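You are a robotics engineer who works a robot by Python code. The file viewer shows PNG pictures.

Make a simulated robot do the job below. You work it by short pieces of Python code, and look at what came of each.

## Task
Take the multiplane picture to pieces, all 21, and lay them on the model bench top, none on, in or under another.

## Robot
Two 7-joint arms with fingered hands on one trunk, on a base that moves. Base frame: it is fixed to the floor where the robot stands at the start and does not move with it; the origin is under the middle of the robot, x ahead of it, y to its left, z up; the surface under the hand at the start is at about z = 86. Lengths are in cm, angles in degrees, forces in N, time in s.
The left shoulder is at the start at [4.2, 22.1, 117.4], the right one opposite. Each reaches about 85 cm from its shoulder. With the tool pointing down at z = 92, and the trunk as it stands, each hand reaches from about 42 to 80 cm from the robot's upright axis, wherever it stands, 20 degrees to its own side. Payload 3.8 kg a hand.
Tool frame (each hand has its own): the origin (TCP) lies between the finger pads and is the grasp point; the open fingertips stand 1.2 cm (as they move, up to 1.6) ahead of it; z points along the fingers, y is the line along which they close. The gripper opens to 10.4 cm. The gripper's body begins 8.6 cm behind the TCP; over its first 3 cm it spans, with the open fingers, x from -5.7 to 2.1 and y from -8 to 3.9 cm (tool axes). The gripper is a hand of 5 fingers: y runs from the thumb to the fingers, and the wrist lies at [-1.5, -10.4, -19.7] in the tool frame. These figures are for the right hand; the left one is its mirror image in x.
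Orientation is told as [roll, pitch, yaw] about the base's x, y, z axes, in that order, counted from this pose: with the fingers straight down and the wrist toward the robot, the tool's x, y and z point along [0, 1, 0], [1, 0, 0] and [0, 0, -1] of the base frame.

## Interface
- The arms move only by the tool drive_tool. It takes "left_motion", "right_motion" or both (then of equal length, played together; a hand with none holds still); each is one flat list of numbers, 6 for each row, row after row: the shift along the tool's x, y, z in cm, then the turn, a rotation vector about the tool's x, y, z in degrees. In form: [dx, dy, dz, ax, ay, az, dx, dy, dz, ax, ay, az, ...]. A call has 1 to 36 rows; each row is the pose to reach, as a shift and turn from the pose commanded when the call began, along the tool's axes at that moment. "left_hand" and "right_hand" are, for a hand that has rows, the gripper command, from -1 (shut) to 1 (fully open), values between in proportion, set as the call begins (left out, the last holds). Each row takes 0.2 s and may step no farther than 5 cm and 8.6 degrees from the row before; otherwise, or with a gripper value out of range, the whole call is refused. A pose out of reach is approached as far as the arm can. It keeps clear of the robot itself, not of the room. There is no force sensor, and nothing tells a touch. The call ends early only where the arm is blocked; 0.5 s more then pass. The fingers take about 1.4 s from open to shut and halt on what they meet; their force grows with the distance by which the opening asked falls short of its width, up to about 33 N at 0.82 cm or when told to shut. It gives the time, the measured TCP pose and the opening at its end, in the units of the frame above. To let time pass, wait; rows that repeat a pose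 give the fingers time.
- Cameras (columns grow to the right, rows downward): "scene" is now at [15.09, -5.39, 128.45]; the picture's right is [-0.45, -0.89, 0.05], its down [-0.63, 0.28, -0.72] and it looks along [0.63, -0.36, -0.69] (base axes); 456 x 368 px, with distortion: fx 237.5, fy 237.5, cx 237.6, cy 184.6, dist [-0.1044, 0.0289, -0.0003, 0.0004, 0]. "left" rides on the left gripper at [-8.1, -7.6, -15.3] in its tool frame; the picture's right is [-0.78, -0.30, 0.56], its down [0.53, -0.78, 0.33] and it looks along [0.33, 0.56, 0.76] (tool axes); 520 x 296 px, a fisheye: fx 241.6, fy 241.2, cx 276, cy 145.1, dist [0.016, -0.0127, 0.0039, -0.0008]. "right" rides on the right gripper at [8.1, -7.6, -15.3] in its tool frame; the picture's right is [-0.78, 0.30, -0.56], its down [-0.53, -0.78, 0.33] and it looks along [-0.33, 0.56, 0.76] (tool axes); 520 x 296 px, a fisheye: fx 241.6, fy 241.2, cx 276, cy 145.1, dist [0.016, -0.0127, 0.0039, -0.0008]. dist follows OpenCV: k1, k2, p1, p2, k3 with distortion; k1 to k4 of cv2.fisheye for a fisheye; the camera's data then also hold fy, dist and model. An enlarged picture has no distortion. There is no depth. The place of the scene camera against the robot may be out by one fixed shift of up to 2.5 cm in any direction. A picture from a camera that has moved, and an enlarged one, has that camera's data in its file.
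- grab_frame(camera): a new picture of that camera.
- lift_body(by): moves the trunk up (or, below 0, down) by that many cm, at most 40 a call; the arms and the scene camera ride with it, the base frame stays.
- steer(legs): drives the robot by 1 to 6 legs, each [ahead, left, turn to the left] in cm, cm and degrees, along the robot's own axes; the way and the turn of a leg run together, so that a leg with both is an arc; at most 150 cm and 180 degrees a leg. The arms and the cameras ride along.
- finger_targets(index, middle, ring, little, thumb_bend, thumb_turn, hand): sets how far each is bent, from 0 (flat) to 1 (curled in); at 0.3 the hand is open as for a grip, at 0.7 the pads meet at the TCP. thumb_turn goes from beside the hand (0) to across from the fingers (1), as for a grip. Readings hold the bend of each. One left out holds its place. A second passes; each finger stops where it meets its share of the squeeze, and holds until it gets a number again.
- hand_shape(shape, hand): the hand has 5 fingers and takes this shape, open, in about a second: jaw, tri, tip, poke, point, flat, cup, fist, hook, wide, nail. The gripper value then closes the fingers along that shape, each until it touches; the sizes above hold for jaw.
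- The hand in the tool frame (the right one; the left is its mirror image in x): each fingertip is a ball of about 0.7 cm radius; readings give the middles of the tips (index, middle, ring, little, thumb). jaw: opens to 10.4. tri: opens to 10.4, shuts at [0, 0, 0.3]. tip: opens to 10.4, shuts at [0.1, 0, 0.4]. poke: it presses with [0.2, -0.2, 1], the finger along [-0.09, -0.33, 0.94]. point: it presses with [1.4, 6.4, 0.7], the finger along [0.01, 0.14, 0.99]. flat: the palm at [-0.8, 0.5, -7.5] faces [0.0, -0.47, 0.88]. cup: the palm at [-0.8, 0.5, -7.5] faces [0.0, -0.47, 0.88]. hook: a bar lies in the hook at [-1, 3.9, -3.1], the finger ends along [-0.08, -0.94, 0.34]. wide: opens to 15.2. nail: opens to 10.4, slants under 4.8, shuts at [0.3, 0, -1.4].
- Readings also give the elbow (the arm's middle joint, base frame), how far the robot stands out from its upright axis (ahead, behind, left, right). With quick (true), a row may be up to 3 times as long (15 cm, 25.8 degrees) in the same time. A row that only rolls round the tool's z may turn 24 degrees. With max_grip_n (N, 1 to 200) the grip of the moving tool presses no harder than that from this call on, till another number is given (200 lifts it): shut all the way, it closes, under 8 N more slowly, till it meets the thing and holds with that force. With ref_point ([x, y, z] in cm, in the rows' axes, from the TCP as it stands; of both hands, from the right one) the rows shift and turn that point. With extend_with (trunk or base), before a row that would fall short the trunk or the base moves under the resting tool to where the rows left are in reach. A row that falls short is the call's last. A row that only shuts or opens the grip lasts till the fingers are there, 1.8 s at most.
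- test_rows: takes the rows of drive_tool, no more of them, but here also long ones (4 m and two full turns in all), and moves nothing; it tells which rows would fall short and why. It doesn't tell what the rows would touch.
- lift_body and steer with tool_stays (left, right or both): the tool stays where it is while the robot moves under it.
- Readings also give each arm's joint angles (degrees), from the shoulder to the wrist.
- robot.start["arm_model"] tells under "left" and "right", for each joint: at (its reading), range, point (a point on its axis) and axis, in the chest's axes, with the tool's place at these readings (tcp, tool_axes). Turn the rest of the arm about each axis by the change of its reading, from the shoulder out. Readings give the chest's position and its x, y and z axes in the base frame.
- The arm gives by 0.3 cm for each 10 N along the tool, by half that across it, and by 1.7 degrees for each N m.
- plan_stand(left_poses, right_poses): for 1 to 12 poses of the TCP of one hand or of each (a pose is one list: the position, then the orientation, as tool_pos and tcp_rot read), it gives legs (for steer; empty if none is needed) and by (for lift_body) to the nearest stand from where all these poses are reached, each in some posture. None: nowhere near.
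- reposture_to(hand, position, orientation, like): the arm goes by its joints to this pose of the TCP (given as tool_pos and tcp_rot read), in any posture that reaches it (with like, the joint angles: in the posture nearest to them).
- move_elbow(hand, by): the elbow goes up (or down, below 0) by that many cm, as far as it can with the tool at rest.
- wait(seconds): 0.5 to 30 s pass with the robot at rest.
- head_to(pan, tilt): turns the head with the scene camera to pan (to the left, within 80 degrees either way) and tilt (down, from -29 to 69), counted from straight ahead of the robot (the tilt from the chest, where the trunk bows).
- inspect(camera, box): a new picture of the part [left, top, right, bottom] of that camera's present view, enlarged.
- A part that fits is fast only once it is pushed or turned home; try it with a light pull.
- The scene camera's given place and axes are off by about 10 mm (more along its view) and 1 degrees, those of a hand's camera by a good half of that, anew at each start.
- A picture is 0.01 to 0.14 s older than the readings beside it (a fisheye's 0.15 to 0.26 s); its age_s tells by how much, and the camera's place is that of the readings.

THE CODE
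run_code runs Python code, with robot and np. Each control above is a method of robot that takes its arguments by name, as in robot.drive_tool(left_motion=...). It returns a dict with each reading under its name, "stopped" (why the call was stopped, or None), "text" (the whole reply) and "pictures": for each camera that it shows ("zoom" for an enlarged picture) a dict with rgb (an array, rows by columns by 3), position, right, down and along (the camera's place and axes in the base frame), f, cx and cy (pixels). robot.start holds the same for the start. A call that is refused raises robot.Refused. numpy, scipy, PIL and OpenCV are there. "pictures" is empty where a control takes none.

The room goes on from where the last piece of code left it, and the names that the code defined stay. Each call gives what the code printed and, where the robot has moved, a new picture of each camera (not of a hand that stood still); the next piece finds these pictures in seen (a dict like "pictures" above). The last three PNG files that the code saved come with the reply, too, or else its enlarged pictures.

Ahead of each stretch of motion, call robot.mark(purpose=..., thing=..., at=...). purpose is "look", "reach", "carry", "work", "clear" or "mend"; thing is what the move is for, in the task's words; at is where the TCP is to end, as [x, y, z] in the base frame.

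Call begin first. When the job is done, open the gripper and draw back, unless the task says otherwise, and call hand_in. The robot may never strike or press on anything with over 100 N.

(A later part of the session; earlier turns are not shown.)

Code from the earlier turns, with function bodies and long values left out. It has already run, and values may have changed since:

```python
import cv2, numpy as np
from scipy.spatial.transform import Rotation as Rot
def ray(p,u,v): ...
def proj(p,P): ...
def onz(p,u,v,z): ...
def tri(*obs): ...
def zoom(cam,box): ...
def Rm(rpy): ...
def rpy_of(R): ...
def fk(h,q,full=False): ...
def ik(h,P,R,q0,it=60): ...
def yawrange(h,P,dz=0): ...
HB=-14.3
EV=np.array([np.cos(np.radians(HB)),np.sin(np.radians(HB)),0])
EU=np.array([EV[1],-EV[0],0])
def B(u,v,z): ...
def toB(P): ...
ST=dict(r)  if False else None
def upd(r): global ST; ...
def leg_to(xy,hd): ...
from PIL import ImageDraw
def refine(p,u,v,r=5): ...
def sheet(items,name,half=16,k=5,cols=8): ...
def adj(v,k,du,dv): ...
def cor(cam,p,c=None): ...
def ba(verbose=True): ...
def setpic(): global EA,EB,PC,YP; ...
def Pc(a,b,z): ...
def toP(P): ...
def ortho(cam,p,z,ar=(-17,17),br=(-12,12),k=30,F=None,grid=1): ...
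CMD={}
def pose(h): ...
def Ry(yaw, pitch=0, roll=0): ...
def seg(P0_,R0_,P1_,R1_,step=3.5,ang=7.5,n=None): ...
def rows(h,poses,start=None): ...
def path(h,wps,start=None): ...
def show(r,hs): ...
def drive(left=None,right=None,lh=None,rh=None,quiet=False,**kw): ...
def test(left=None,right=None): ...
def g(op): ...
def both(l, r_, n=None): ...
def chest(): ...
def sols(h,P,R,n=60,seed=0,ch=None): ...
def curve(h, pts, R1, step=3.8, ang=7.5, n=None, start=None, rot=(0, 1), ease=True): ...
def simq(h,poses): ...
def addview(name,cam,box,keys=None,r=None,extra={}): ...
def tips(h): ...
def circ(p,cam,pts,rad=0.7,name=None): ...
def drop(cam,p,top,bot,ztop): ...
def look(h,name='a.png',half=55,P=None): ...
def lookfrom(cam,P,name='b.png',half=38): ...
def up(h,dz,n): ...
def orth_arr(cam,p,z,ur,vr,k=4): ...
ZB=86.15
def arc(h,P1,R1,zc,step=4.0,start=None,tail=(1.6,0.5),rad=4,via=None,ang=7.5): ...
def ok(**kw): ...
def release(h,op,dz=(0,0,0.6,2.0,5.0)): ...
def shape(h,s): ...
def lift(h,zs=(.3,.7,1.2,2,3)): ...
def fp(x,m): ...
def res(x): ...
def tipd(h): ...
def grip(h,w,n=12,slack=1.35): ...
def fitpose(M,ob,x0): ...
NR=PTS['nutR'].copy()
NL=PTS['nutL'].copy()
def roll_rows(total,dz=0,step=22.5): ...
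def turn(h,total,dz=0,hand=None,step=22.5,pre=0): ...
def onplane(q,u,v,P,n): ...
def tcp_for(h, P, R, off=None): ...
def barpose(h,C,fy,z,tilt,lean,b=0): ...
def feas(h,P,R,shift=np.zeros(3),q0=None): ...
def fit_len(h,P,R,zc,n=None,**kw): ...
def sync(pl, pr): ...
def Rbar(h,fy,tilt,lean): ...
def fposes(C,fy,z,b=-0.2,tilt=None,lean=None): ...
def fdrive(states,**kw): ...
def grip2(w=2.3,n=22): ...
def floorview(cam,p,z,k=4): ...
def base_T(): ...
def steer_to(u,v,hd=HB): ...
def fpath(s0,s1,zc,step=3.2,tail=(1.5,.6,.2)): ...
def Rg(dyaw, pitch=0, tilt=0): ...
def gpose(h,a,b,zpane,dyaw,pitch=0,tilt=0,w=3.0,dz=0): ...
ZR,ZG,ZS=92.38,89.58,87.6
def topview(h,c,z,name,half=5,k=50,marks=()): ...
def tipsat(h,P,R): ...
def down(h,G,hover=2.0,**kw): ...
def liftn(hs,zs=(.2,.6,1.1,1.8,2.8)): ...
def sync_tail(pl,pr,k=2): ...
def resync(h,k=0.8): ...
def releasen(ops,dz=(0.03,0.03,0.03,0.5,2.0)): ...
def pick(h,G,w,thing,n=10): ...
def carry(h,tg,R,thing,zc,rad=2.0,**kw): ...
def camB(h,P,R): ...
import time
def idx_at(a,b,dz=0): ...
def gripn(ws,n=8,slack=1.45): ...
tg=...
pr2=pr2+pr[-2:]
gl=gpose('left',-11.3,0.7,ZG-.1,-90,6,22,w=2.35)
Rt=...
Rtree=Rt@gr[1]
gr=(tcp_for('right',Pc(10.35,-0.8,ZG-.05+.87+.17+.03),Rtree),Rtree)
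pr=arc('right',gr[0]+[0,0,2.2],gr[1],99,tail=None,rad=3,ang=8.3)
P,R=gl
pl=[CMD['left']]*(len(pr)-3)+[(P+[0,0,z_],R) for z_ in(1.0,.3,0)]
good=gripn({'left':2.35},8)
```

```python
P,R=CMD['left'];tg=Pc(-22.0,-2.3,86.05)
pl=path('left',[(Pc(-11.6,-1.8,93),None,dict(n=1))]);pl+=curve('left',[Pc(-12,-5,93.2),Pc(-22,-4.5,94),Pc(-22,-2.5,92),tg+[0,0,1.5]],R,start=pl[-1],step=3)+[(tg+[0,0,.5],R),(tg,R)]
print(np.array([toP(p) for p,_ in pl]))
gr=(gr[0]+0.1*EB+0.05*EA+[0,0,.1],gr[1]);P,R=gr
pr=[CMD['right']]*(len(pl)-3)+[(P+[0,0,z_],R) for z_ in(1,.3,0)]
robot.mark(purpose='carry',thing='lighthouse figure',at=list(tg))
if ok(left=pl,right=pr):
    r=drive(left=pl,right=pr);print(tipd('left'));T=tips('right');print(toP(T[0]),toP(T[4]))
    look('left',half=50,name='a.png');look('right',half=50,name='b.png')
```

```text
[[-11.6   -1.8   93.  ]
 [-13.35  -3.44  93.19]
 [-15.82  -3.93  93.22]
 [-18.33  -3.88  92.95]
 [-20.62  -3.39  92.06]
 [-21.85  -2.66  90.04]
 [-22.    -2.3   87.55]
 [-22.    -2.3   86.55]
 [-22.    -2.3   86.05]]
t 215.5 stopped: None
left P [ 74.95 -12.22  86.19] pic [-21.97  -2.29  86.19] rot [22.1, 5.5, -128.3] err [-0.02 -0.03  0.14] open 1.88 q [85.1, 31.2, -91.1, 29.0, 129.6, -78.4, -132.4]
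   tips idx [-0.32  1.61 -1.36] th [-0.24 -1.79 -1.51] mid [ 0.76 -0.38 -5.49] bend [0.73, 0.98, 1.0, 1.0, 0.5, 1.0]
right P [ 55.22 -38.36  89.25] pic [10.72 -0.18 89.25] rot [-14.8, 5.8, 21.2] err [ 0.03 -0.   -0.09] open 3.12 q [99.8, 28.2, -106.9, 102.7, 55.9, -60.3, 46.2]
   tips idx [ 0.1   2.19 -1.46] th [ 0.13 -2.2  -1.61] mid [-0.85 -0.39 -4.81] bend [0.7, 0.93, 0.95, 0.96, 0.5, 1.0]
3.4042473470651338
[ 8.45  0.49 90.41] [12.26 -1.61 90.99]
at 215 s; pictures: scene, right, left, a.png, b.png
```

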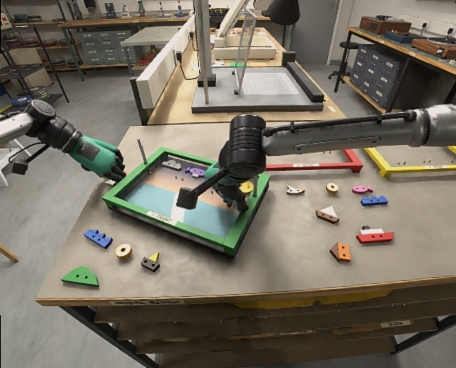

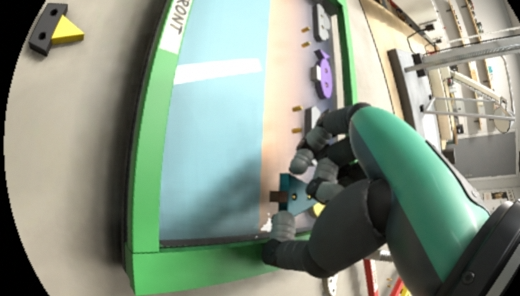

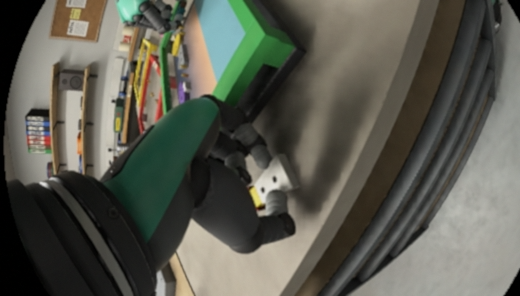

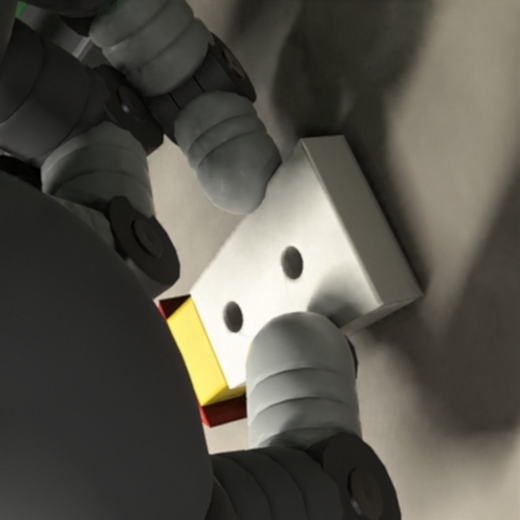

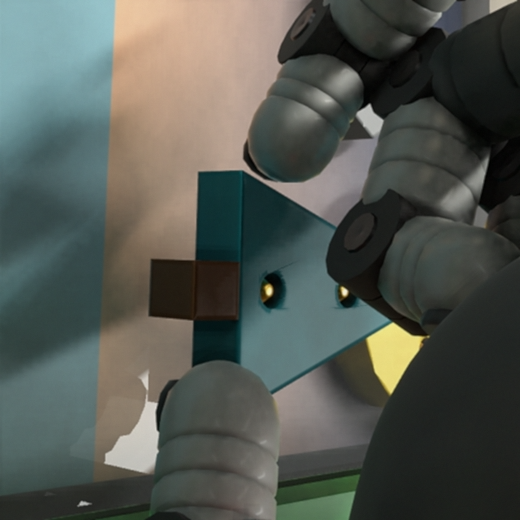

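```python
robot.mark(purpose='clear',thing='lighthouse figure',at=list(CMD['left'][0]+[0,0,2]))
releasen({'left':3.4},dz=(0.1,0.1,0.1,0.6,2.5,5.5))
robot.mark(purpose='work',thing='tree figure',at=list(CMD['right'][0]+[0,0,1.7]))
good=gripn({'right':2.15},7)
look('right',half=50,name='c.png')
if good:
    liftn(['right'],(.2,.5,.9,1.3,1.7))
look('right',half=50,name='a.png');time.sleep(1.5);look('right',half=50,name='b.png');
```

```text
left released 4.97 [ 0.    0.04 -0.03]
t 219.5 stopped: None
right P [ 55.33 -38.35  89.39] pic [10.64 -0.11 89.39] rot [-14.7, 5.5, 21.2] err [0.14 0.01 0.05] open 1.87 q [99.9, 28.0, -106.8, 102.6, 56.0, -60.4, 46.1]
   tips idx [ 0.29  1.59 -1.35] th [ 0.24 -1.77 -1.53] mid [-0.79 -0.4  -5.23] bend [0.72, 0.96, 0.99, 0.99, 0.5, 1.0]
right [ 8.84  0.14 90.46] [11.78 -1.42 90.97] dist 3.37
lifted None {'right': 2.23}
at 221 s; pictures: scene, right, left, c.png, a.png, b.png
```

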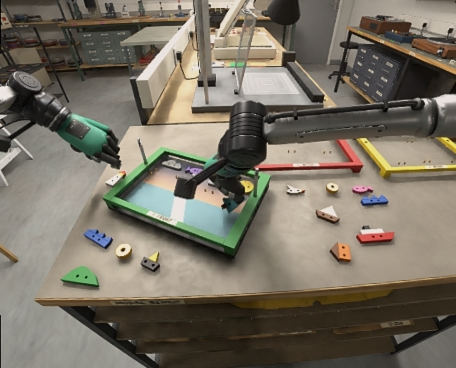

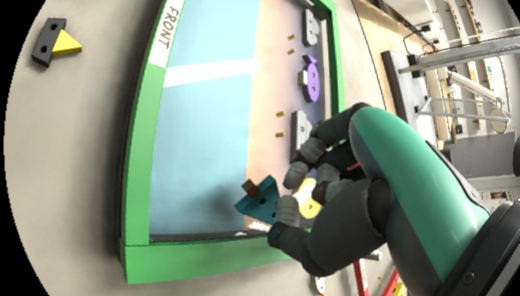

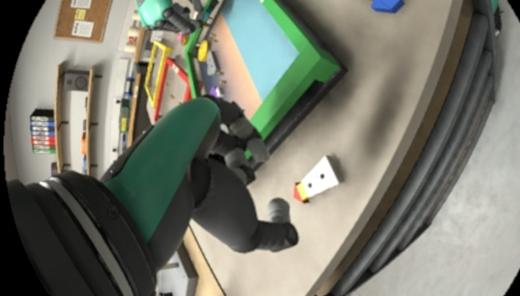

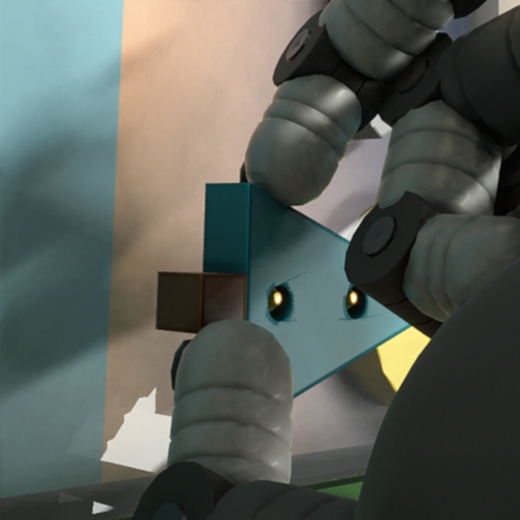

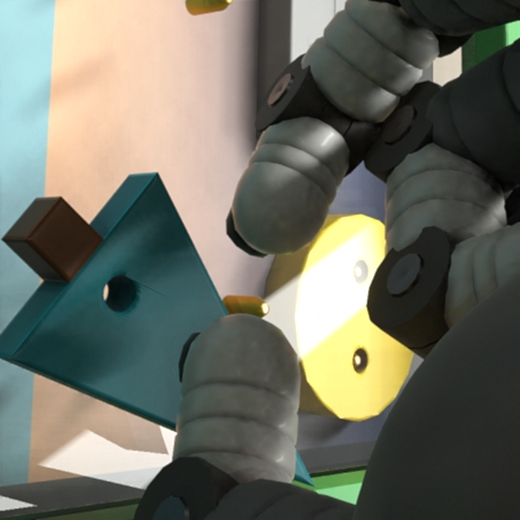

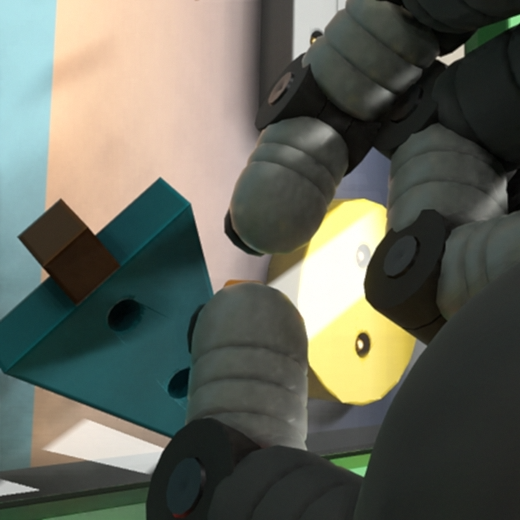

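```python
za=look('right',half=55,name='a.png',P=Pc(11.5,-1,90.5));zs_=lookfrom('scene',Pc(11.5,-1,90.5),name='b.png',half=22);zl=lookfrom('left',Pc(11.5,-1,90.5),name='c.png',half=22)
```

```text
at 221 s; pictures: a.png, b.png, c.png
```

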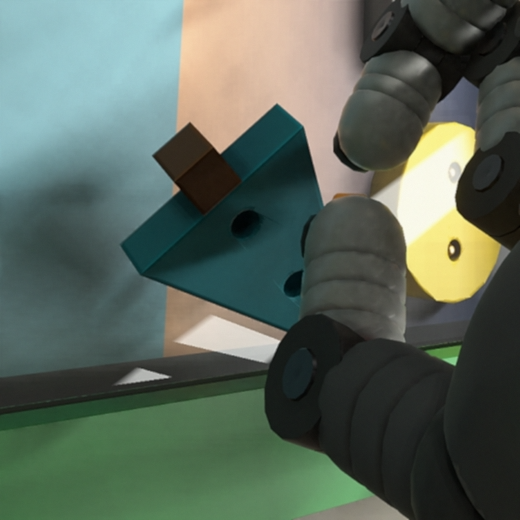

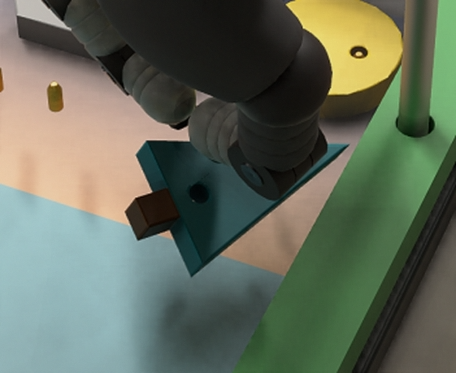

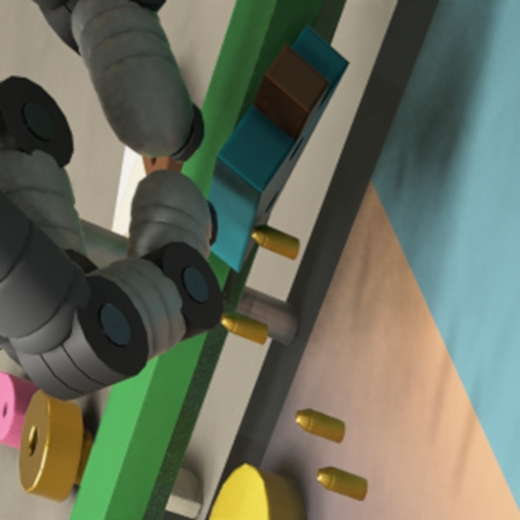

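```python
MT=dict(Lt=(-1.66,-.7,0),Lb=(-1.66,-.7,-.97),Rt=(1.66,-.7,0),Rb=(1.66,-.7,-.97),h=(0,0,0),h2=(0,1.8,0),At=(0,4.5,0),Ab=(0,4.5,-.97),tLt=(-.39,-1.87,0),tRt=(.39,-1.87,0),tLb=(-.39,-1.87,-.97),tRb=(.39,-1.87,-.97))
x=fitpose(MT,[('right',za,dict(Lt=(304,126),Lb=(277,103),Rt=(140,275),Rb=(121,243),h=(245,222),h2=(296,284),tLt=(215,149),tRt=(177,184),tLb=(191,122),tRb=(152,156))),
('scene',zs_,dict(Lt=(148,141),Lb=(136,155),Rt=(203,264),Rb=(192,277),h=(198,192),At=(349,145))),
('left',zl,dict(Lt=(217,155),Lb=(261,193),Rt=(308,26),Rb=(349,64),Ab=(240,271)))],[11,-1.5,91,0,.2,-.7])
for k in MT:print(k,toP(fp(x,MT[k])))
print(Rot.from_rotvec(x[3:]).as_matrix().T)
```

```text
[11.26 -1.96 91.15] [ -2.66  29.74 -35.27] 0.17
Lt [ 9.73 -1.6  92.03]
Lb [ 9.26 -1.5  91.18]
Rt [12.03 -3.47 90.53]
Rb [11.57 -3.36 89.69]
h [11.26 -1.96 91.15]
h2 [12.23 -0.49 90.8 ]
At [13.68  1.73 90.28]
Ab [13.22  1.83 89.43]
tLt [ 9.98 -3.28 91.68]
tRt [10.52 -3.71 91.33]
tLb [ 9.51 -3.17 90.84]
tRb [10.05 -3.61 90.48]
[[ 0.69 -0.56 -0.45]
 [ 0.54  0.82 -0.19]
 [ 0.48 -0.11  0.87]]
at 221 s; pictures: none, as the robot has not moved
```

```python
XT=x.copy();RT=Rot.from_rotvec(x[3:]).as_matrix()
ctr=fp(XT,(0,-1.47,-.35));print(toP(ctr))
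Rtr=Ry(YP-127.3,17)
gl=(tcp_for('left',ctr-0.25*Rtr[:,1],Rtr,off=[-0.27,-0.1,-1.45]),Rtr)
robot.mark(purpose='mend',thing='tree figure',at=list(gl[0]))
pr=arc('right',Pc(31,3,99.5),Rbar('right',YP-10,25,5),99.5,tail=None,rad=2.5,ang=8.3)
pl=arc('left',gl[0]+[0,0,2.6],Rtr,99.5,tail=None,rad=2.5,ang=8.3)
pl=[CMD['left']]*1+pl;pr+=[pr[-1]]*(len(pl)-len(pr));print(len(pl),len(pr),simq('left',pl)[-1])
print(np.array([np.r_[toP(a[0]),toP(b[0])] for a,b in zip(pl,pr)]))
if ok(left=pl,right=pr):
    r=drive(left=pl,right=pr,lh=g(2.0),rh=g(3.7));resync('left');resync('right')
    T=tips('left');print(toP(T[0]),toP(T[4]))
    zl=look('left',half=50,name='a.png',P=ctr);circ(zl,'left',tipsat('left',*gl),.65,'a.png');zs_=lookfrom('scene',ctr,name='b.png',half=22);zr=lookfrom('right',ctr,name='c.png',half=22)
```

```text
[10.3  -3.13 91.12]
13 13 [ 100.94   11.96 -103.52   68.23  118.9   -83.6  -101.35    0.  ]
[[-22.03  -2.32  91.53  10.73  -0.21  94.54]
 [-22.03  -2.32  95.3   10.88  -0.18  98.03]
 [-21.37  -2.32  98.9   13.69   0.26  99.5 ]
 [-17.75  -2.35  99.5   17.15   0.81  99.5 ]
 [-13.98  -2.38  99.5   20.62   1.36  99.5 ]
 [-10.21  -2.41  99.5   24.08   1.9   99.5 ]
 [ -6.44  -2.44  99.5   27.54   2.45  99.5 ]
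 [ -2.67  -2.47  99.5   31.     3.    99.5 ]
 [  1.1   -2.5   99.5   31.     3.    99.5 ]
 [  4.87  -2.53  99.5   31.     3.    99.5 ]
 [  8.62  -2.56  99.33  31.     3.    99.5 ]
 [ 10.01  -2.57  96.15  31.     3.    99.5 ]
 [ 10.01  -2.57  92.38  31.     3.    99.5 ]]
t 225.1 stopped: None
left P [ 53.77 -36.19  92.6 ] pic [10.02 -2.7  92.6 ] rot [0.2, 17.0, -168.3] err [-0.1   0.08  0.22] open 2.03 q [101.3, 12.6, -103.3, 69.2, 118.8, -83.6, -101.2]
   tips idx [-0.25  1.79 -1.32] th [-0.15 -1.8  -1.5 ] mid [ 0.83 -0.33 -4.76] bend [0.72, 0.93, 0.95, 0.96, 0.5, 1.0]
right P [ 44.4  -55.85  99.39] pic [31.03  3.03 99.39] rot [-24.8, -5.3, 39.2] err [ 0.01 -0.04 -0.11] open 3.73 q [110.1, 83.9, -105.4, 135.4, 64.1, -45.0, 1.4]
   tips idx [ 0.2   2.64 -1.34] th [ 0.21 -2.65 -1.5 ] mid [-0.86 -0.38 -4.73] bend [0.66, 0.93, 0.95, 0.96, 0.45, 1.0]
[11.52 -4.18 93.34] [ 8.91 -2.04 94.56]
at 225 s; pictures: scene, right, left, a.png, b.png, c.png
```

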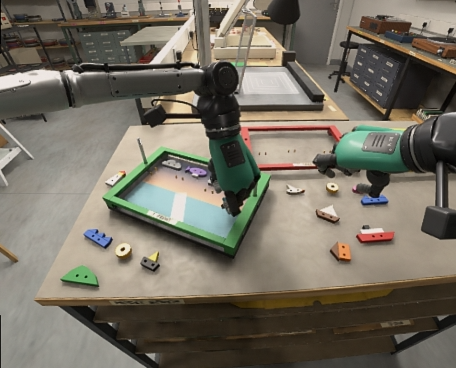

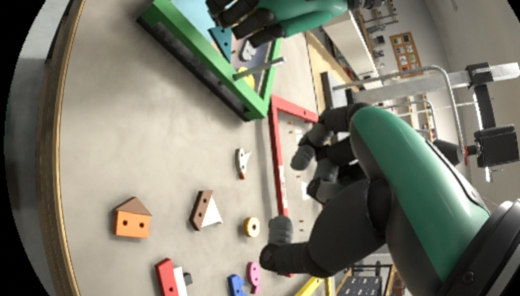

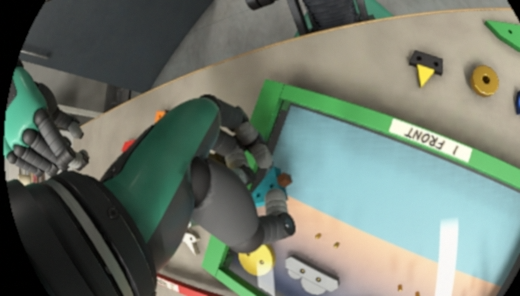

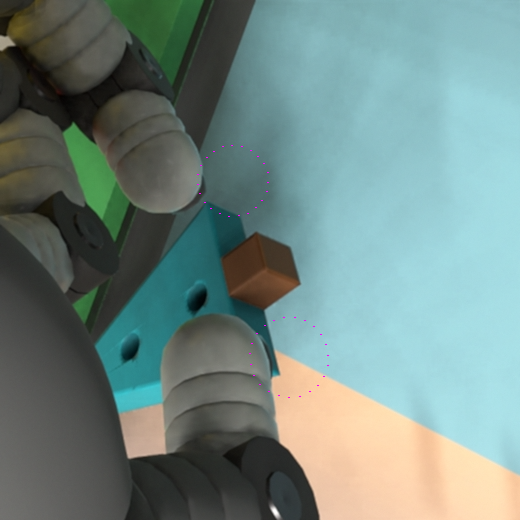

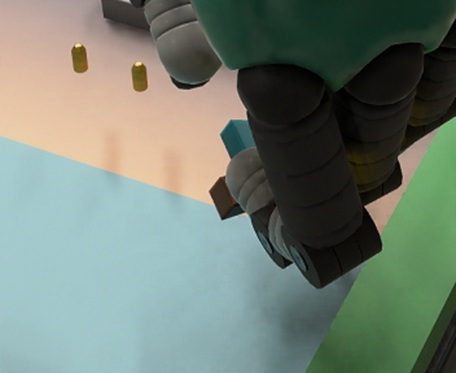

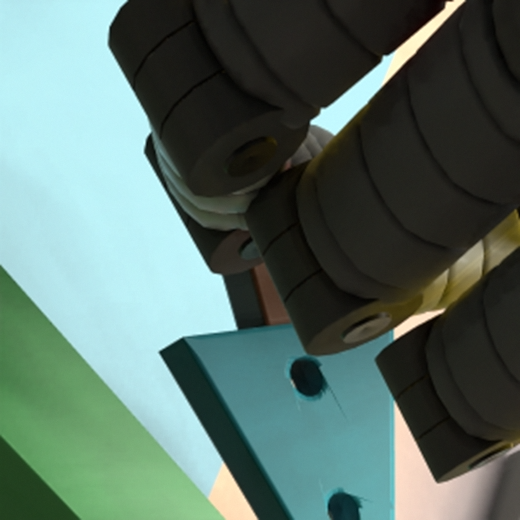

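```python
o=dict(tLt=(261,271),tRt=(257,233),tLb=(299,283),tRb=(289,249),h=(197,297),h2=(129,348),Rt=(208,203),Rb=(241,217),Lb=(279,375))
q=cor('left',zl)
for k,uv in o.items():print(k,(np.array(uv)-proj(q,fp(XT,MT[k]))[0]).round(0))
q2=cor('right',zr)
for k,uv in dict(h=(308,378),h2=(345,508),Rt=(184,337),Rb=(160,353)).items():print('r',k,(np.array(uv)-proj(q2,fp(XT,MT[k]))[0]).round(0))
print(zl['f']/np.linalg.norm(ctr-q['position']),zr['f']/np.linalg.norm(ctr-q2['position']))
im=circ(zl,'left',tipsat('left',*gl),.65);d=ImageDraw.Draw(im)
for k in MT:u,v=proj(q,fp(XT,MT[k]))[0];d.ellipse([u-2,v-2,u+2,v+2],fill=(255,255,0))
im.save('a.png')
```

```text
tLt [-3. 16.]
tRt [ 2. 14.]
tLb [-5. 13.]
tRb [-5. 15.]
h [7. 4.]
h2 [1. 4.]
Rt [9. 4.]
Rb [4. 3.]
Lb [5. 8.]
r h [-10.  -9.]
r h2 [ -6. -13.]
r Rt [-15. -10.]
r Rb [-11.  -6.]
56.60830027958161 59.14095925508888
at 225 s; pictures: a.png
```

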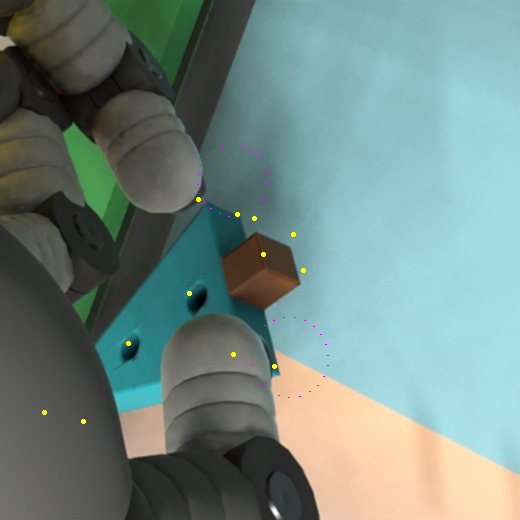

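```python
ey=RT[:,1][0]*EA+RT[:,1][1]*EB+[0,0,RT[2,1]]
ctr=fp(XT,(0,-1.27,-.22))-0.13*Rtr[:,1]
P=tcp_for('left',ctr-0.15*Rtr[:,1],Rtr,off=[-0.27,-0.05,-1.42])
pl=[(P-0.6*ey+[0,0,1.2],Rtr),(P-0.6*ey+[0,0,.3],Rtr),(P-0.5*ey,Rtr),(P-0.2*ey,Rtr),(P,Rtr)]
r=drive(left=pl);T=tips('left');print([RT.T@(toP(t)-XT[:3]) for t in T[[0,4]]])
zl=look('left',half=40,name='a.png');zs_=lookfrom('scene',ctr,name='b.png',half=22)
```

```text
t 226.6 stopped: None
left P [ 53.9  -36.35  89.79] pic [10.05 -2.49 89.79] rot [0.2, 17.0, -168.2] err [-0.04  0.13 -0.12] open 1.99 q [98.5, 11.2, -104.9, 67.0, 117.9, -81.3, -102.8]
   tips idx [-0.25  1.68 -1.4 ] th [-0.15 -1.8  -1.5 ] mid [ 0.83 -0.33 -4.76] bend [0.72, 0.93, 0.95, 0.96, 0.5, 1.0]
[array([ 1.5 , -1.38, -0.11]), array([-1.95, -1.26, -0.59])]
at 227 s; pictures: scene, left, a.png, b.png
```

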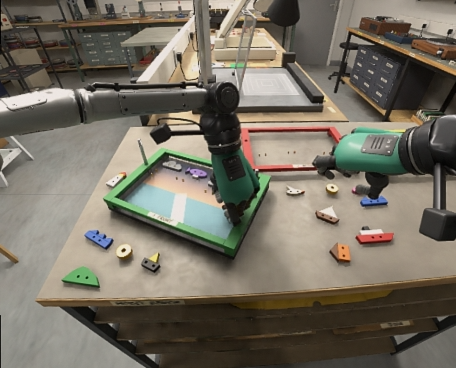

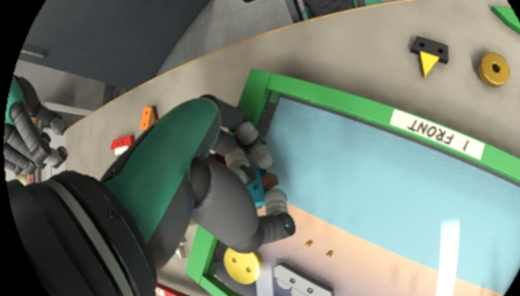

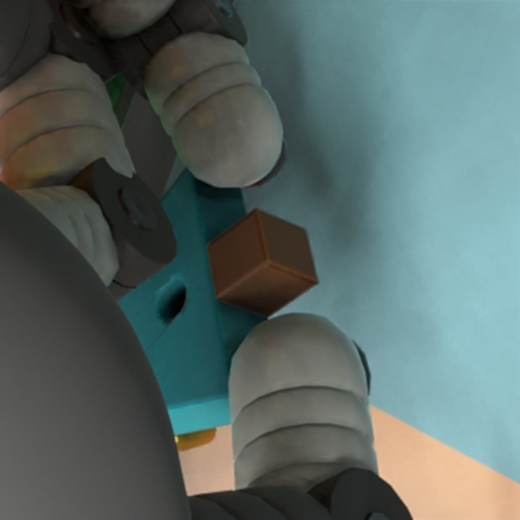

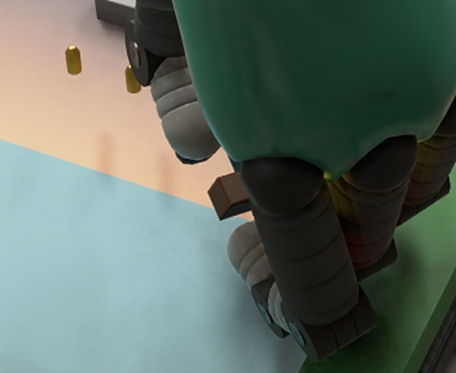

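```python
good=gripn({'left':0.8},8)
look('left',half=40,name='c.png')
if good:
    liftn(['left'],(.2,.5,1.0))
look('left',half=40,name='a.png');time.sleep(1.5);look('left',half=40,name='b.png');
```

```text
t 227.7 stopped: None
left P [ 53.9  -36.39  89.81] pic [10.08 -2.47 89.81] rot [0.2, 17.1, -168.2] err [-0.04  0.09 -0.1 ] open 0.66 q [98.6, 11.2, -104.9, 67.0, 117.8, -81.3, -102.7]
   tips idx [-0.4   0.63 -1.45] th [-0.17 -1.29 -1.61] mid [ 0.76 -0.42 -4.88] bend [0.75, 0.93, 0.95, 0.96, 0.5, 1.0]
left [10.65 -3.42 91.01] [ 9.37 -2.15 91.73] dist 1.94
lifted None {'left': 1.92}
at 229 s; pictures: scene, left, c.png, a.png, b.png
```

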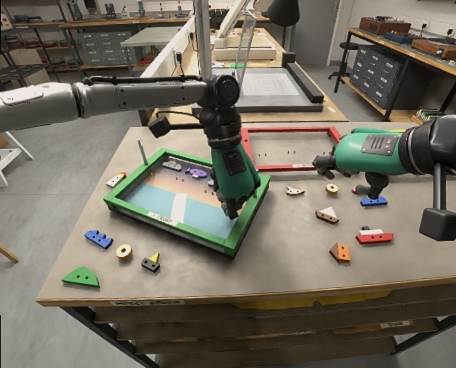

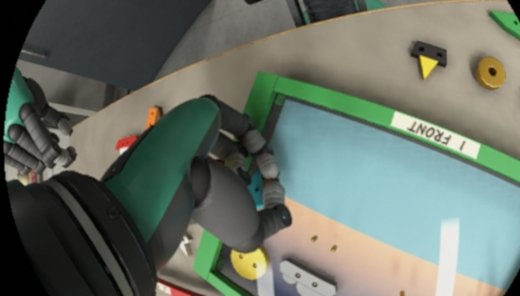

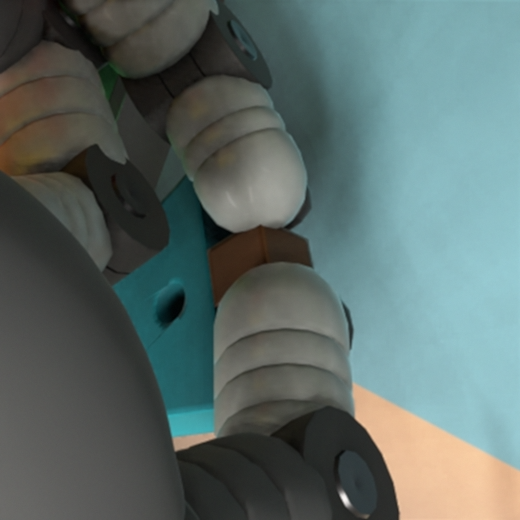

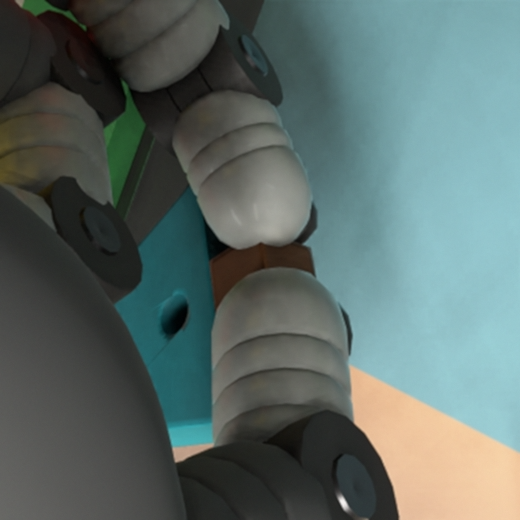

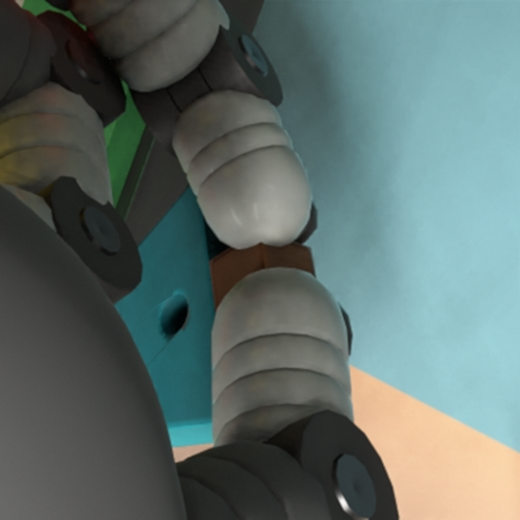

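```python
Wp=np.array([EA,EB,[0,0,1]]).T;RTw=Wp@RT
Rgoal=np.array([EU,EV,[0,0,1]]).T
Rd=Rgoal@RTw.T;R1=Rd@Rtr;print(rpy_of(R1),R1[:,1])
t=np.array(ST['left_fingertips']);mid=(t[0]+t[4])/2
tg=B(48.5,13.5,ZB+0.92)-R1@mid;print([ (tg+R1@t[i])[2] for i in(0,4)])
P,R=CMD['left']
pl=[(P+[0,0,1.2]-0.5*EB,R)];pl+=curve('left',[Pc(10,-7,94),Pc(22,-7.5,95),tg+[0,0,8],tg+[0,0,1.6]],R1,start=pl[-1],step=2.8,ang=7,rot=(0,.85))+[(tg+[0,0,.5],R1),(tg,R1)]
print(np.array([toP(p) for p,_ in pl]))
pr=seg(*CMD['right'],CMD['right'][0]+13*EU+2*EV,CMD['right'][1],n=4);pr+=[pr[-1]]*(len(pl)-len(pr))
robot.mark(purpose='carry',thing='tree figure',at=list(tg))
if ok(left=pl,right=pr):
    r=drive(left=pl,right=pr);print(tipd('left'))
    look('left',half=45,name='a.png');lookfrom('right',B(48.5,15,87),name='b.png',half=30)
```

```text
[  11.86   -9.93 -104.77] [-0.25 -0.95  0.17]
[np.float64(87.13998505648469), np.float64(87.00001494351532)]
[[10.12 -2.88 92.11]
 [10.83 -4.39 92.86]
 [12.43 -5.17 93.4 ]
 [14.26 -5.37 93.72]
 [16.12 -5.14 93.88]
 [17.91 -4.59 93.89]
 [19.58 -3.75 93.74]
 [21.1  -2.69 93.4 ]
 [22.4  -1.47 92.84]
 [23.46 -0.16 92.01]
 [24.22  1.07 90.82]
 [24.64  1.99 89.25]
 [24.76  2.32 87.41]
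 [24.76  2.32 86.31]
 [24.76  2.32 85.81]]
t 232.2 stopped: None
left P [ 47.95 -50.63  85.62] pic [24.76  2.32 85.62] rot [11.8, -9.9, -104.9] err [-0.   -0.   -0.19] open 0.28 q [97.2, 12.9, -114.4, 86.0, 105.4, -18.2, -31.3]
   tips idx [-0.55  0.73 -1.36] th [-0.25 -1.16 -1.49] mid [ 0.81 -0.31 -5.76] bend [0.75, 1.0, 1.0, 1.0, 0.5, 1.0]
right P [ 43.14 -68.91  99.36] pic [41.75 10.6  99.36] rot [-24.8, -5.3, 39.2] err [ 0.01  0.02 -0.05] open 3.73 q [108.5, 96.2, -102.4, 121.4, 90.7, -42.0, -36.7]
   tips idx [ 0.2   2.64 -1.34] th [ 0.21 -2.65 -1.5 ] mid [-0.86 -0.38 -4.73] bend [0.66, 0.93, 0.95, 0.96, 0.45, 1.0]
1.9180719485983835
at 232 s; pictures: scene, right, left, a.png, b.png
```

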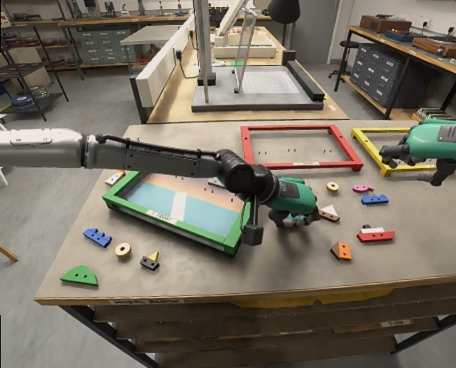

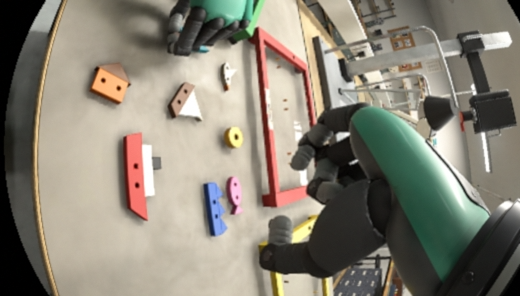

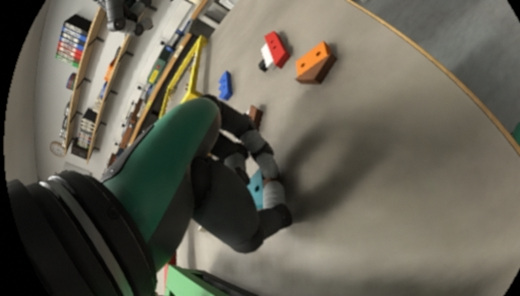

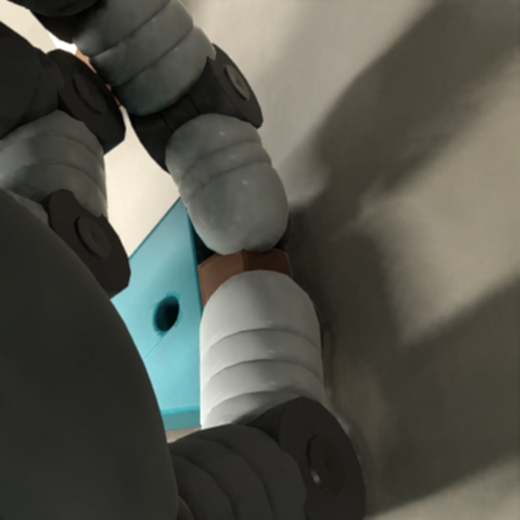

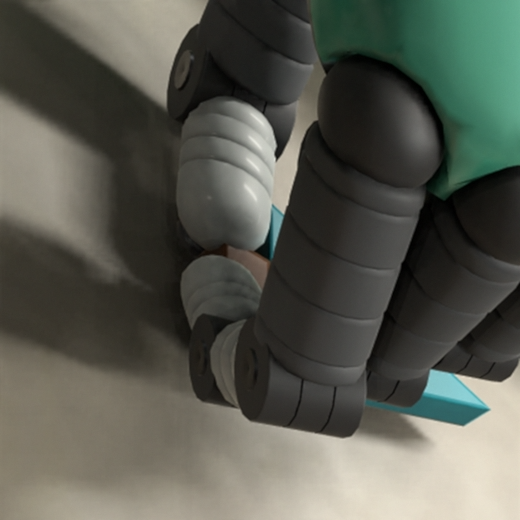

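```python
robot.mark(purpose='clear',thing='tree figure',at=list(CMD['left'][0]+[0,0,5]))
releasen({'left':2.1},dz=(0.05,0.05,0.05,0.6,2.5,5.5))
BOFF={'left':-0.2,'right':-0.75}
def fposes(C,fy,z): return [barpose(h,C,fy,z,36,11,BOFF[h]) for h in('left','right')]
C3=PC+0.05*EA
robot.mark(purpose='reach',thing='green frame 1',at=list(fposes(C3,YP,90.2)[1][0]))
tl,tr=fposes(C3,YP,92.6)
pl=arc('left',*tl,99.5,tail=None,ang=8.3,rad=3);pr=arc('right',*tr,99.5,tail=None,ang=8.3,rad=3)
pr=[CMD['right']]*4+pr;n=max(len(pl),len(pr));pl+=[pl[-1]]*(n-len(pl));pr+=[pr[-1]]*(n-len(pr))
print(np.array([np.r_[toP(a[0]),toP(b[0])] for a,b in zip(pl,pr)]));print(simq('left',pl)[-1],simq('right',pr)[-1])
if ok(left=pl,right=pr):
    r=drive(left=pl,right=pr,lh=g(3.5),rh=g(3.5));resync('left');resync('right')
    zl=look('left',half=55,name='a.png');zr=look('right',half=55,name='b.png')
    for h,z_,N,nm in(('left',zl,NL,'a.png'),('right',zr,NR,'b.png')):circ(z_,h,[np.r_[N[:2],90.45]],0.4,nm)
```

```text
left released 3.62 [-0.1   0.01 -0.21]
[[ 24.8    2.25  94.96  41.77  10.6   99.41]
 [ 24.16   2.23  98.63  41.77  10.6   99.41]
 [ 20.59   2.1   99.5   41.77  10.6   99.41]
 [ 16.78   1.96  99.5   41.77  10.6   99.41]
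 [ 12.97   1.82  99.5   38.05   9.19  99.42]
 [  9.16   1.68  99.5   34.33   7.78  99.44]
 [  5.35   1.55  99.5   30.61   6.36  99.45]
 [  1.54   1.41  99.5   26.88   4.95  99.46]
 [ -2.27   1.27  99.5   23.16   3.54  99.47]
 [ -6.08   1.13  99.5   19.44   2.12  99.48]
 [ -9.89   0.99  99.5   15.77   0.73  99.11]
 [-13.57   0.86  98.92  14.62   0.29  95.56]
 [-14.52   0.83  95.38  14.62   0.29  91.57]
 [-14.52   0.83  91.56  14.62   0.29  91.57]]
[  80.7    39.7   -79.88   47.82  140.74  -73.1  -131.87    0.  ] [  90.2    51.22 -104.32  124.85   16.57  -45.24   34.64    0.  ]
t 238.2 stopped: None
left P [ 72.43 -19.61  91.58] pic [-14.72   0.62  91.58] rot [36.0, -10.9, -130.5] err [-0.02  0.29  0.02] open 3.46 q [80.3, 39.7, -79.5, 47.5, 140.4, -73.2, -132.1]
   tips idx [-0.23  2.39 -1.37] th [-0.21 -2.46 -1.52] mid [ 0.66 -0.42 -4.69] bend [0.68, 0.93, 0.95, 0.96, 0.48, 1.0]
right P [ 52.91 -41.48  91.56] pic [14.59  0.1  91.56] rot [-35.9, -10.8, 49.2] err [-0.12  0.15 -0.01] open 3.54 q [91.3, 50.7, -105.8, 124.7, 16.5, -45.2, 35.7]
   tips idx [ 0.19  2.5  -1.38] th [ 0.21 -2.61 -1.42] mid [-0.88 -0.4  -4.66] bend [0.68, 0.93, 0.95, 0.96, 0.48, 1.0]
at 238 s; pictures: scene, right, left, a.png, b.png
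```

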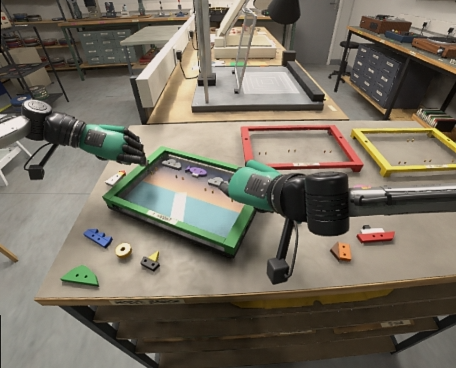

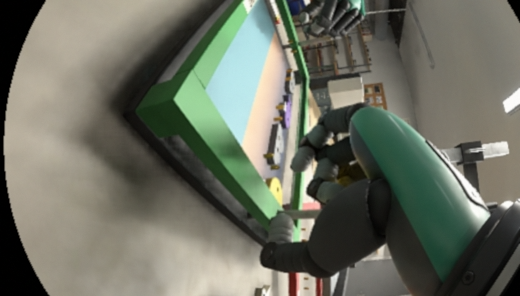

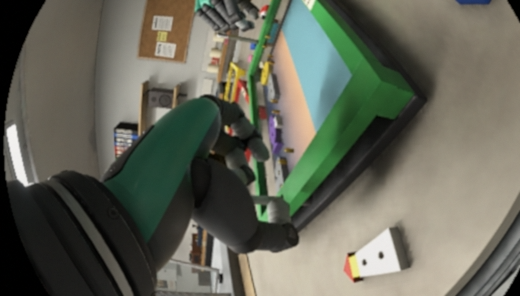

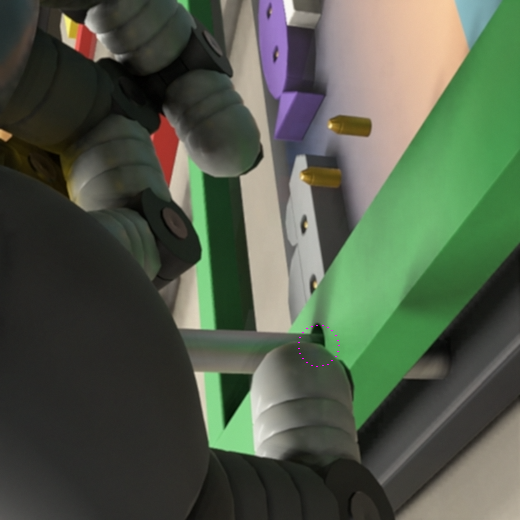

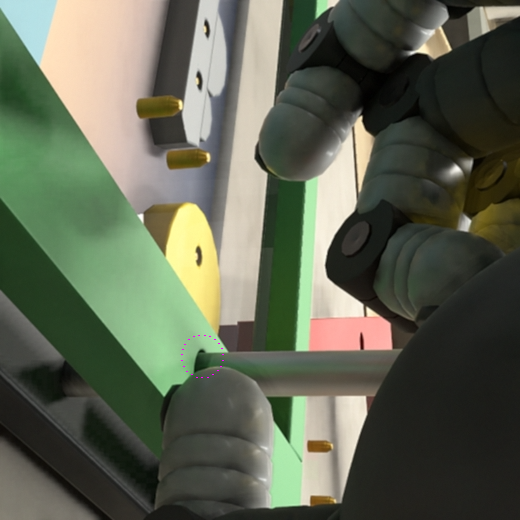

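```python
r=fdrive([(C3,YP,z_) for z_ in(91.5,90.6,90.2)])
ez=[pose(h)[0][2]-CMD[h][0][2] for h in('left','right')]
if max(ez)<0.4:
    grip2()
    if 3.0<tipd('left')<3.65 and 3.0<tipd('right')<3.65:
        robot.mark(purpose='work',thing='green frame 1',at=list(CMD['right'][0]+[0,0,12]))
        r=fdrive([(C3,YP,90.2+d) for d in(.05,.2,.5,.9,1.5,2.2)])
        print(tipd('left'),tipd('right'))
zl=look('left',half=55,name='a.png');zr=look('right',half=55,name='b.png');zs_=lookfrom('scene',Pc(0,0,91),name='c.png',half=90)
```

```text
t 239.3 stopped: None
left P [ 72.5  -19.92  89.25] pic [-14.53   0.88  89.25] rot [36.0, -10.9, -130.6] err [ 0.05 -0.02  0.09] open 3.46 q [78.0, 37.5, -78.8, 44.1, 140.1, -73.1, -134.7]
   tips idx [-0.23  2.39 -1.37] th [-0.21 -2.46 -1.52] mid [ 0.66 -0.42 -4.69] bend [0.68, 0.93, 0.95, 0.96, 0.48, 1.0]
right P [ 53.16 -41.76  89.05] pic [14.64  0.48 89.05] rot [-36.3, -10.9, 49.2] err [ 0.13 -0.13 -0.12] open 3.54 q [88.2, 49.8, -107.0, 122.4, 10.6, -43.9, 38.6]
   tips idx [ 0.19  2.5  -1.38] th [ 0.21 -2.61 -1.42] mid [-0.88 -0.4  -4.66] bend [0.68, 0.93, 0.95, 0.96, 0.48, 1.0]
t 240.6 stopped: None
left P [ 72.67 -19.81  89.31] pic [-14.73   0.93  89.31] rot [36.0, -10.7, -130.5] err [0.22 0.09 0.15] open 1.66 q [78.1, 37.6, -78.8, 44.2, 140.0, -73.1, -134.6]
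   tips idx [-0.27  1.53 -1.34] th [-0.2  -1.85 -1.46] mid [ 0.73 -0.47 -4.99] bend [0.73, 0.95, 0.96, 0.98, 0.5, 1.0]
right P [ 53.09 -41.77  89.22] pic [14.69  0.43 89.22] rot [-36.3, -10.9, 49.1] err [ 0.06 -0.14  0.05] open 1.84 q [88.3, 49.9, -107.0, 122.5, 10.8, -44.0, 38.5]
   tips idx [ 0.31  1.47 -1.36] th [ 0.32 -1.82 -1.57] mid [-0.89 -0.4  -4.9 ] bend [0.73, 0.94, 0.97, 0.97, 0.5, 1.0]
left [-13.39  -0.07  90.5 ] [-16.74  -0.09  90.01] 3.38
right [13.41 -0.62 90.39] [16.68 -0.76 89.93] 3.3
t 242.4 stopped: None
left P [ 72.48 -19.78  91.37] pic [-14.63   0.77  91.37] rot [35.9, -10.7, -130.8] err [0.03 0.12 0.01] open 1.41 q [79.6, 38.7, -78.1, 46.2, 139.1, -73.9, -132.2]
   tips idx [-0.26  1.52 -1.16] th [-0.17 -1.81 -1.39] mid [ 0.86 -0.23 -5.89] bend [0.73, 1.0, 1.0, 1.0, 0.5, 1.0]
right P [ 53.12 -41.79  91.26] pic [14.68  0.46 91.26] rot [-36.0, -10.9, 49.3] err [ 0.09 -0.16 -0.11] open 1.62 q [91.1, 50.9, -106.3, 124.1, 15.6, -44.1, 36.0]
   tips idx [ 0.56  1.47 -1.3 ] th [ 0.39 -1.81 -1.44] mid [-0.92 -0.35 -5.86] bend [0.73, 1.0, 1.0, 1.0, 0.5, 1.0]
3.3391465975605206 3.2873849789764513
at 242 s; pictures: scene, right, left, a.png, b.png, c.png
```

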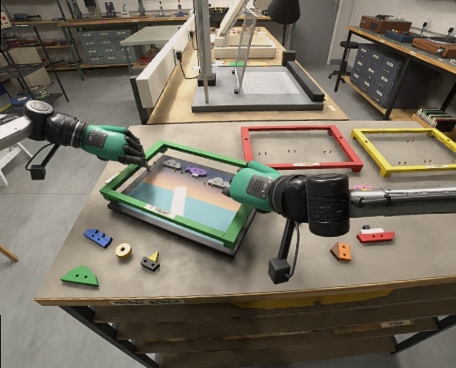

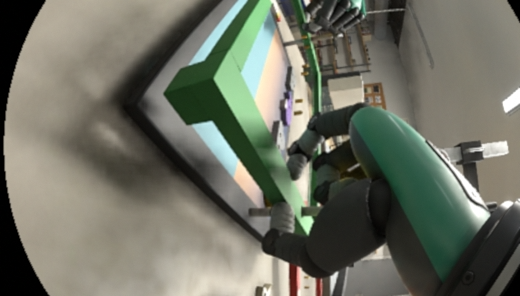

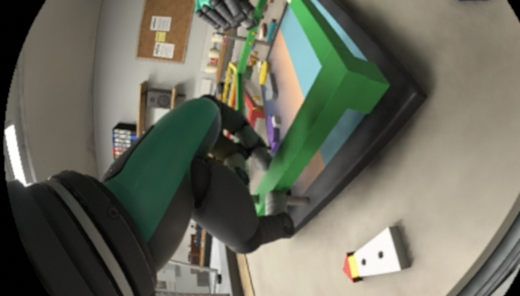

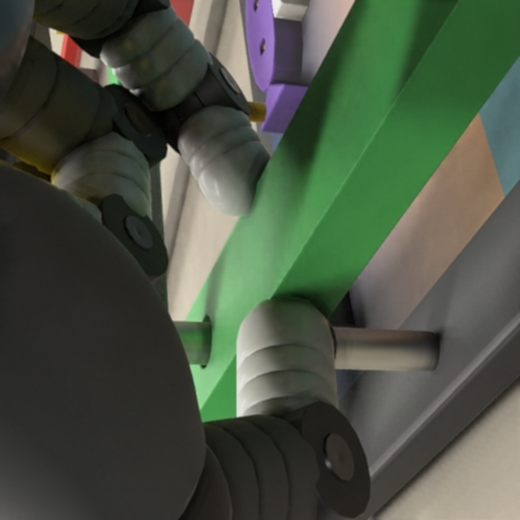

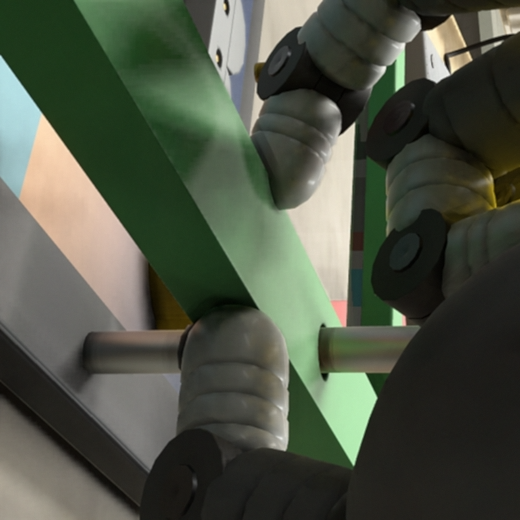

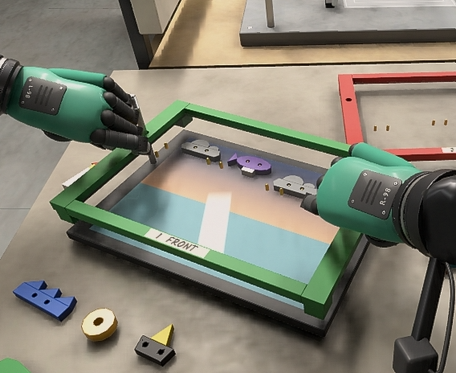

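```python
r=fdrive([(C3,YP,90.2+d) for d in(3,3.9,4.8,5.7,6.6,7.5,8.4,9.4,10.6,11.8)]);print(tipd('left'),tipd('right'))
CG=B(92.2,13.6,0)
for us in(76,82,88):
    sh=B(us,-34.5,0)-np.r_[ST['robot x, y, heading'][:2],0]
    sts=fpath((C3,YP,102),(CG-sh,HB,88.7),102);ps=[fposes(*s) for s in sts]
    print(us,test(left=[p[0] for p in ps],right=[p[1] for p in ps])[:160].replace('\n',' '),simq('left',[p[0] for p in ps])[-1].round(0),simq('right',[p[1] for p in ps])[-1].round(0))
```

```text
t 244.8 stopped: None
left P [ 72.6  -19.76 100.75] pic [-14.72   0.85 100.75] rot [35.9, -10.8, -130.8] err [ 0.15  0.14 -0.21] open 1.41 q [87.9, 42.5, -77.1, 52.9, 137.7, -76.8, -121.9]
   tips idx [-0.26  1.52 -1.16] th [-0.17 -1.81 -1.39] mid [ 0.86 -0.23 -5.89] bend [0.73, 1.0, 1.0, 1.0, 0.5, 1.0]
right P [ 53.16 -41.79 100.82] pic [ 14.66   0.49 100.82] rot [-35.9, -10.9, 49.5] err [ 0.13 -0.16 -0.15] open 1.62 q [104.8, 53.1, -102.8, 128.5, 36.5, -47.3, 27.1]
   tips idx [ 0.56  1.47 -1.3 ] th [ 0.39 -1.81 -1.44] mid [-0.92 -0.35 -5.86] bend [0.73, 1.0, 1.0, 1.0, 0.5, 1.0]
3.3391465975605206 3.2873849789764513
76 every row is in reach left fingertips at the last pose, as now bent (base frame): [[51.3, -38.3, 88.9], [50.1, -35.4, 92.9], [51.1, -35.1, 94.4], [51.9, -34.9,  [  81.   46. -100.  114.   35.  -22.   -0.    0.] [ 105.   85. -126.  103.  156.  -33. -133.    0.]
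82 every row is in reach left fingertips at the last pose, as now bent (base frame): [[52.8, -32.5, 88.9], [51.6, -29.5, 92.9], [52.6, -29.3, 94.4], [53.4, -29.1,  [  81.   57. -100.  117.   49.  -16.  -17.    0.] [ 100.   81. -120.  110.  150.  -23. -124.    0.]
88 every row is in reach left fingertips at the last pose, as now bent (base frame): [[54.2, -26.6, 88.9], [53.1, -23.7, 92.9], [54.1, -23.5, 94.4], [54.9, -23.3,  [  82.   66. -101.  117.   80.  -13.  -51.    0.] [  94.   75. -114.  115.  134.  -15. -106.    0.]
at 245 s; pictures: scene, right, left
```

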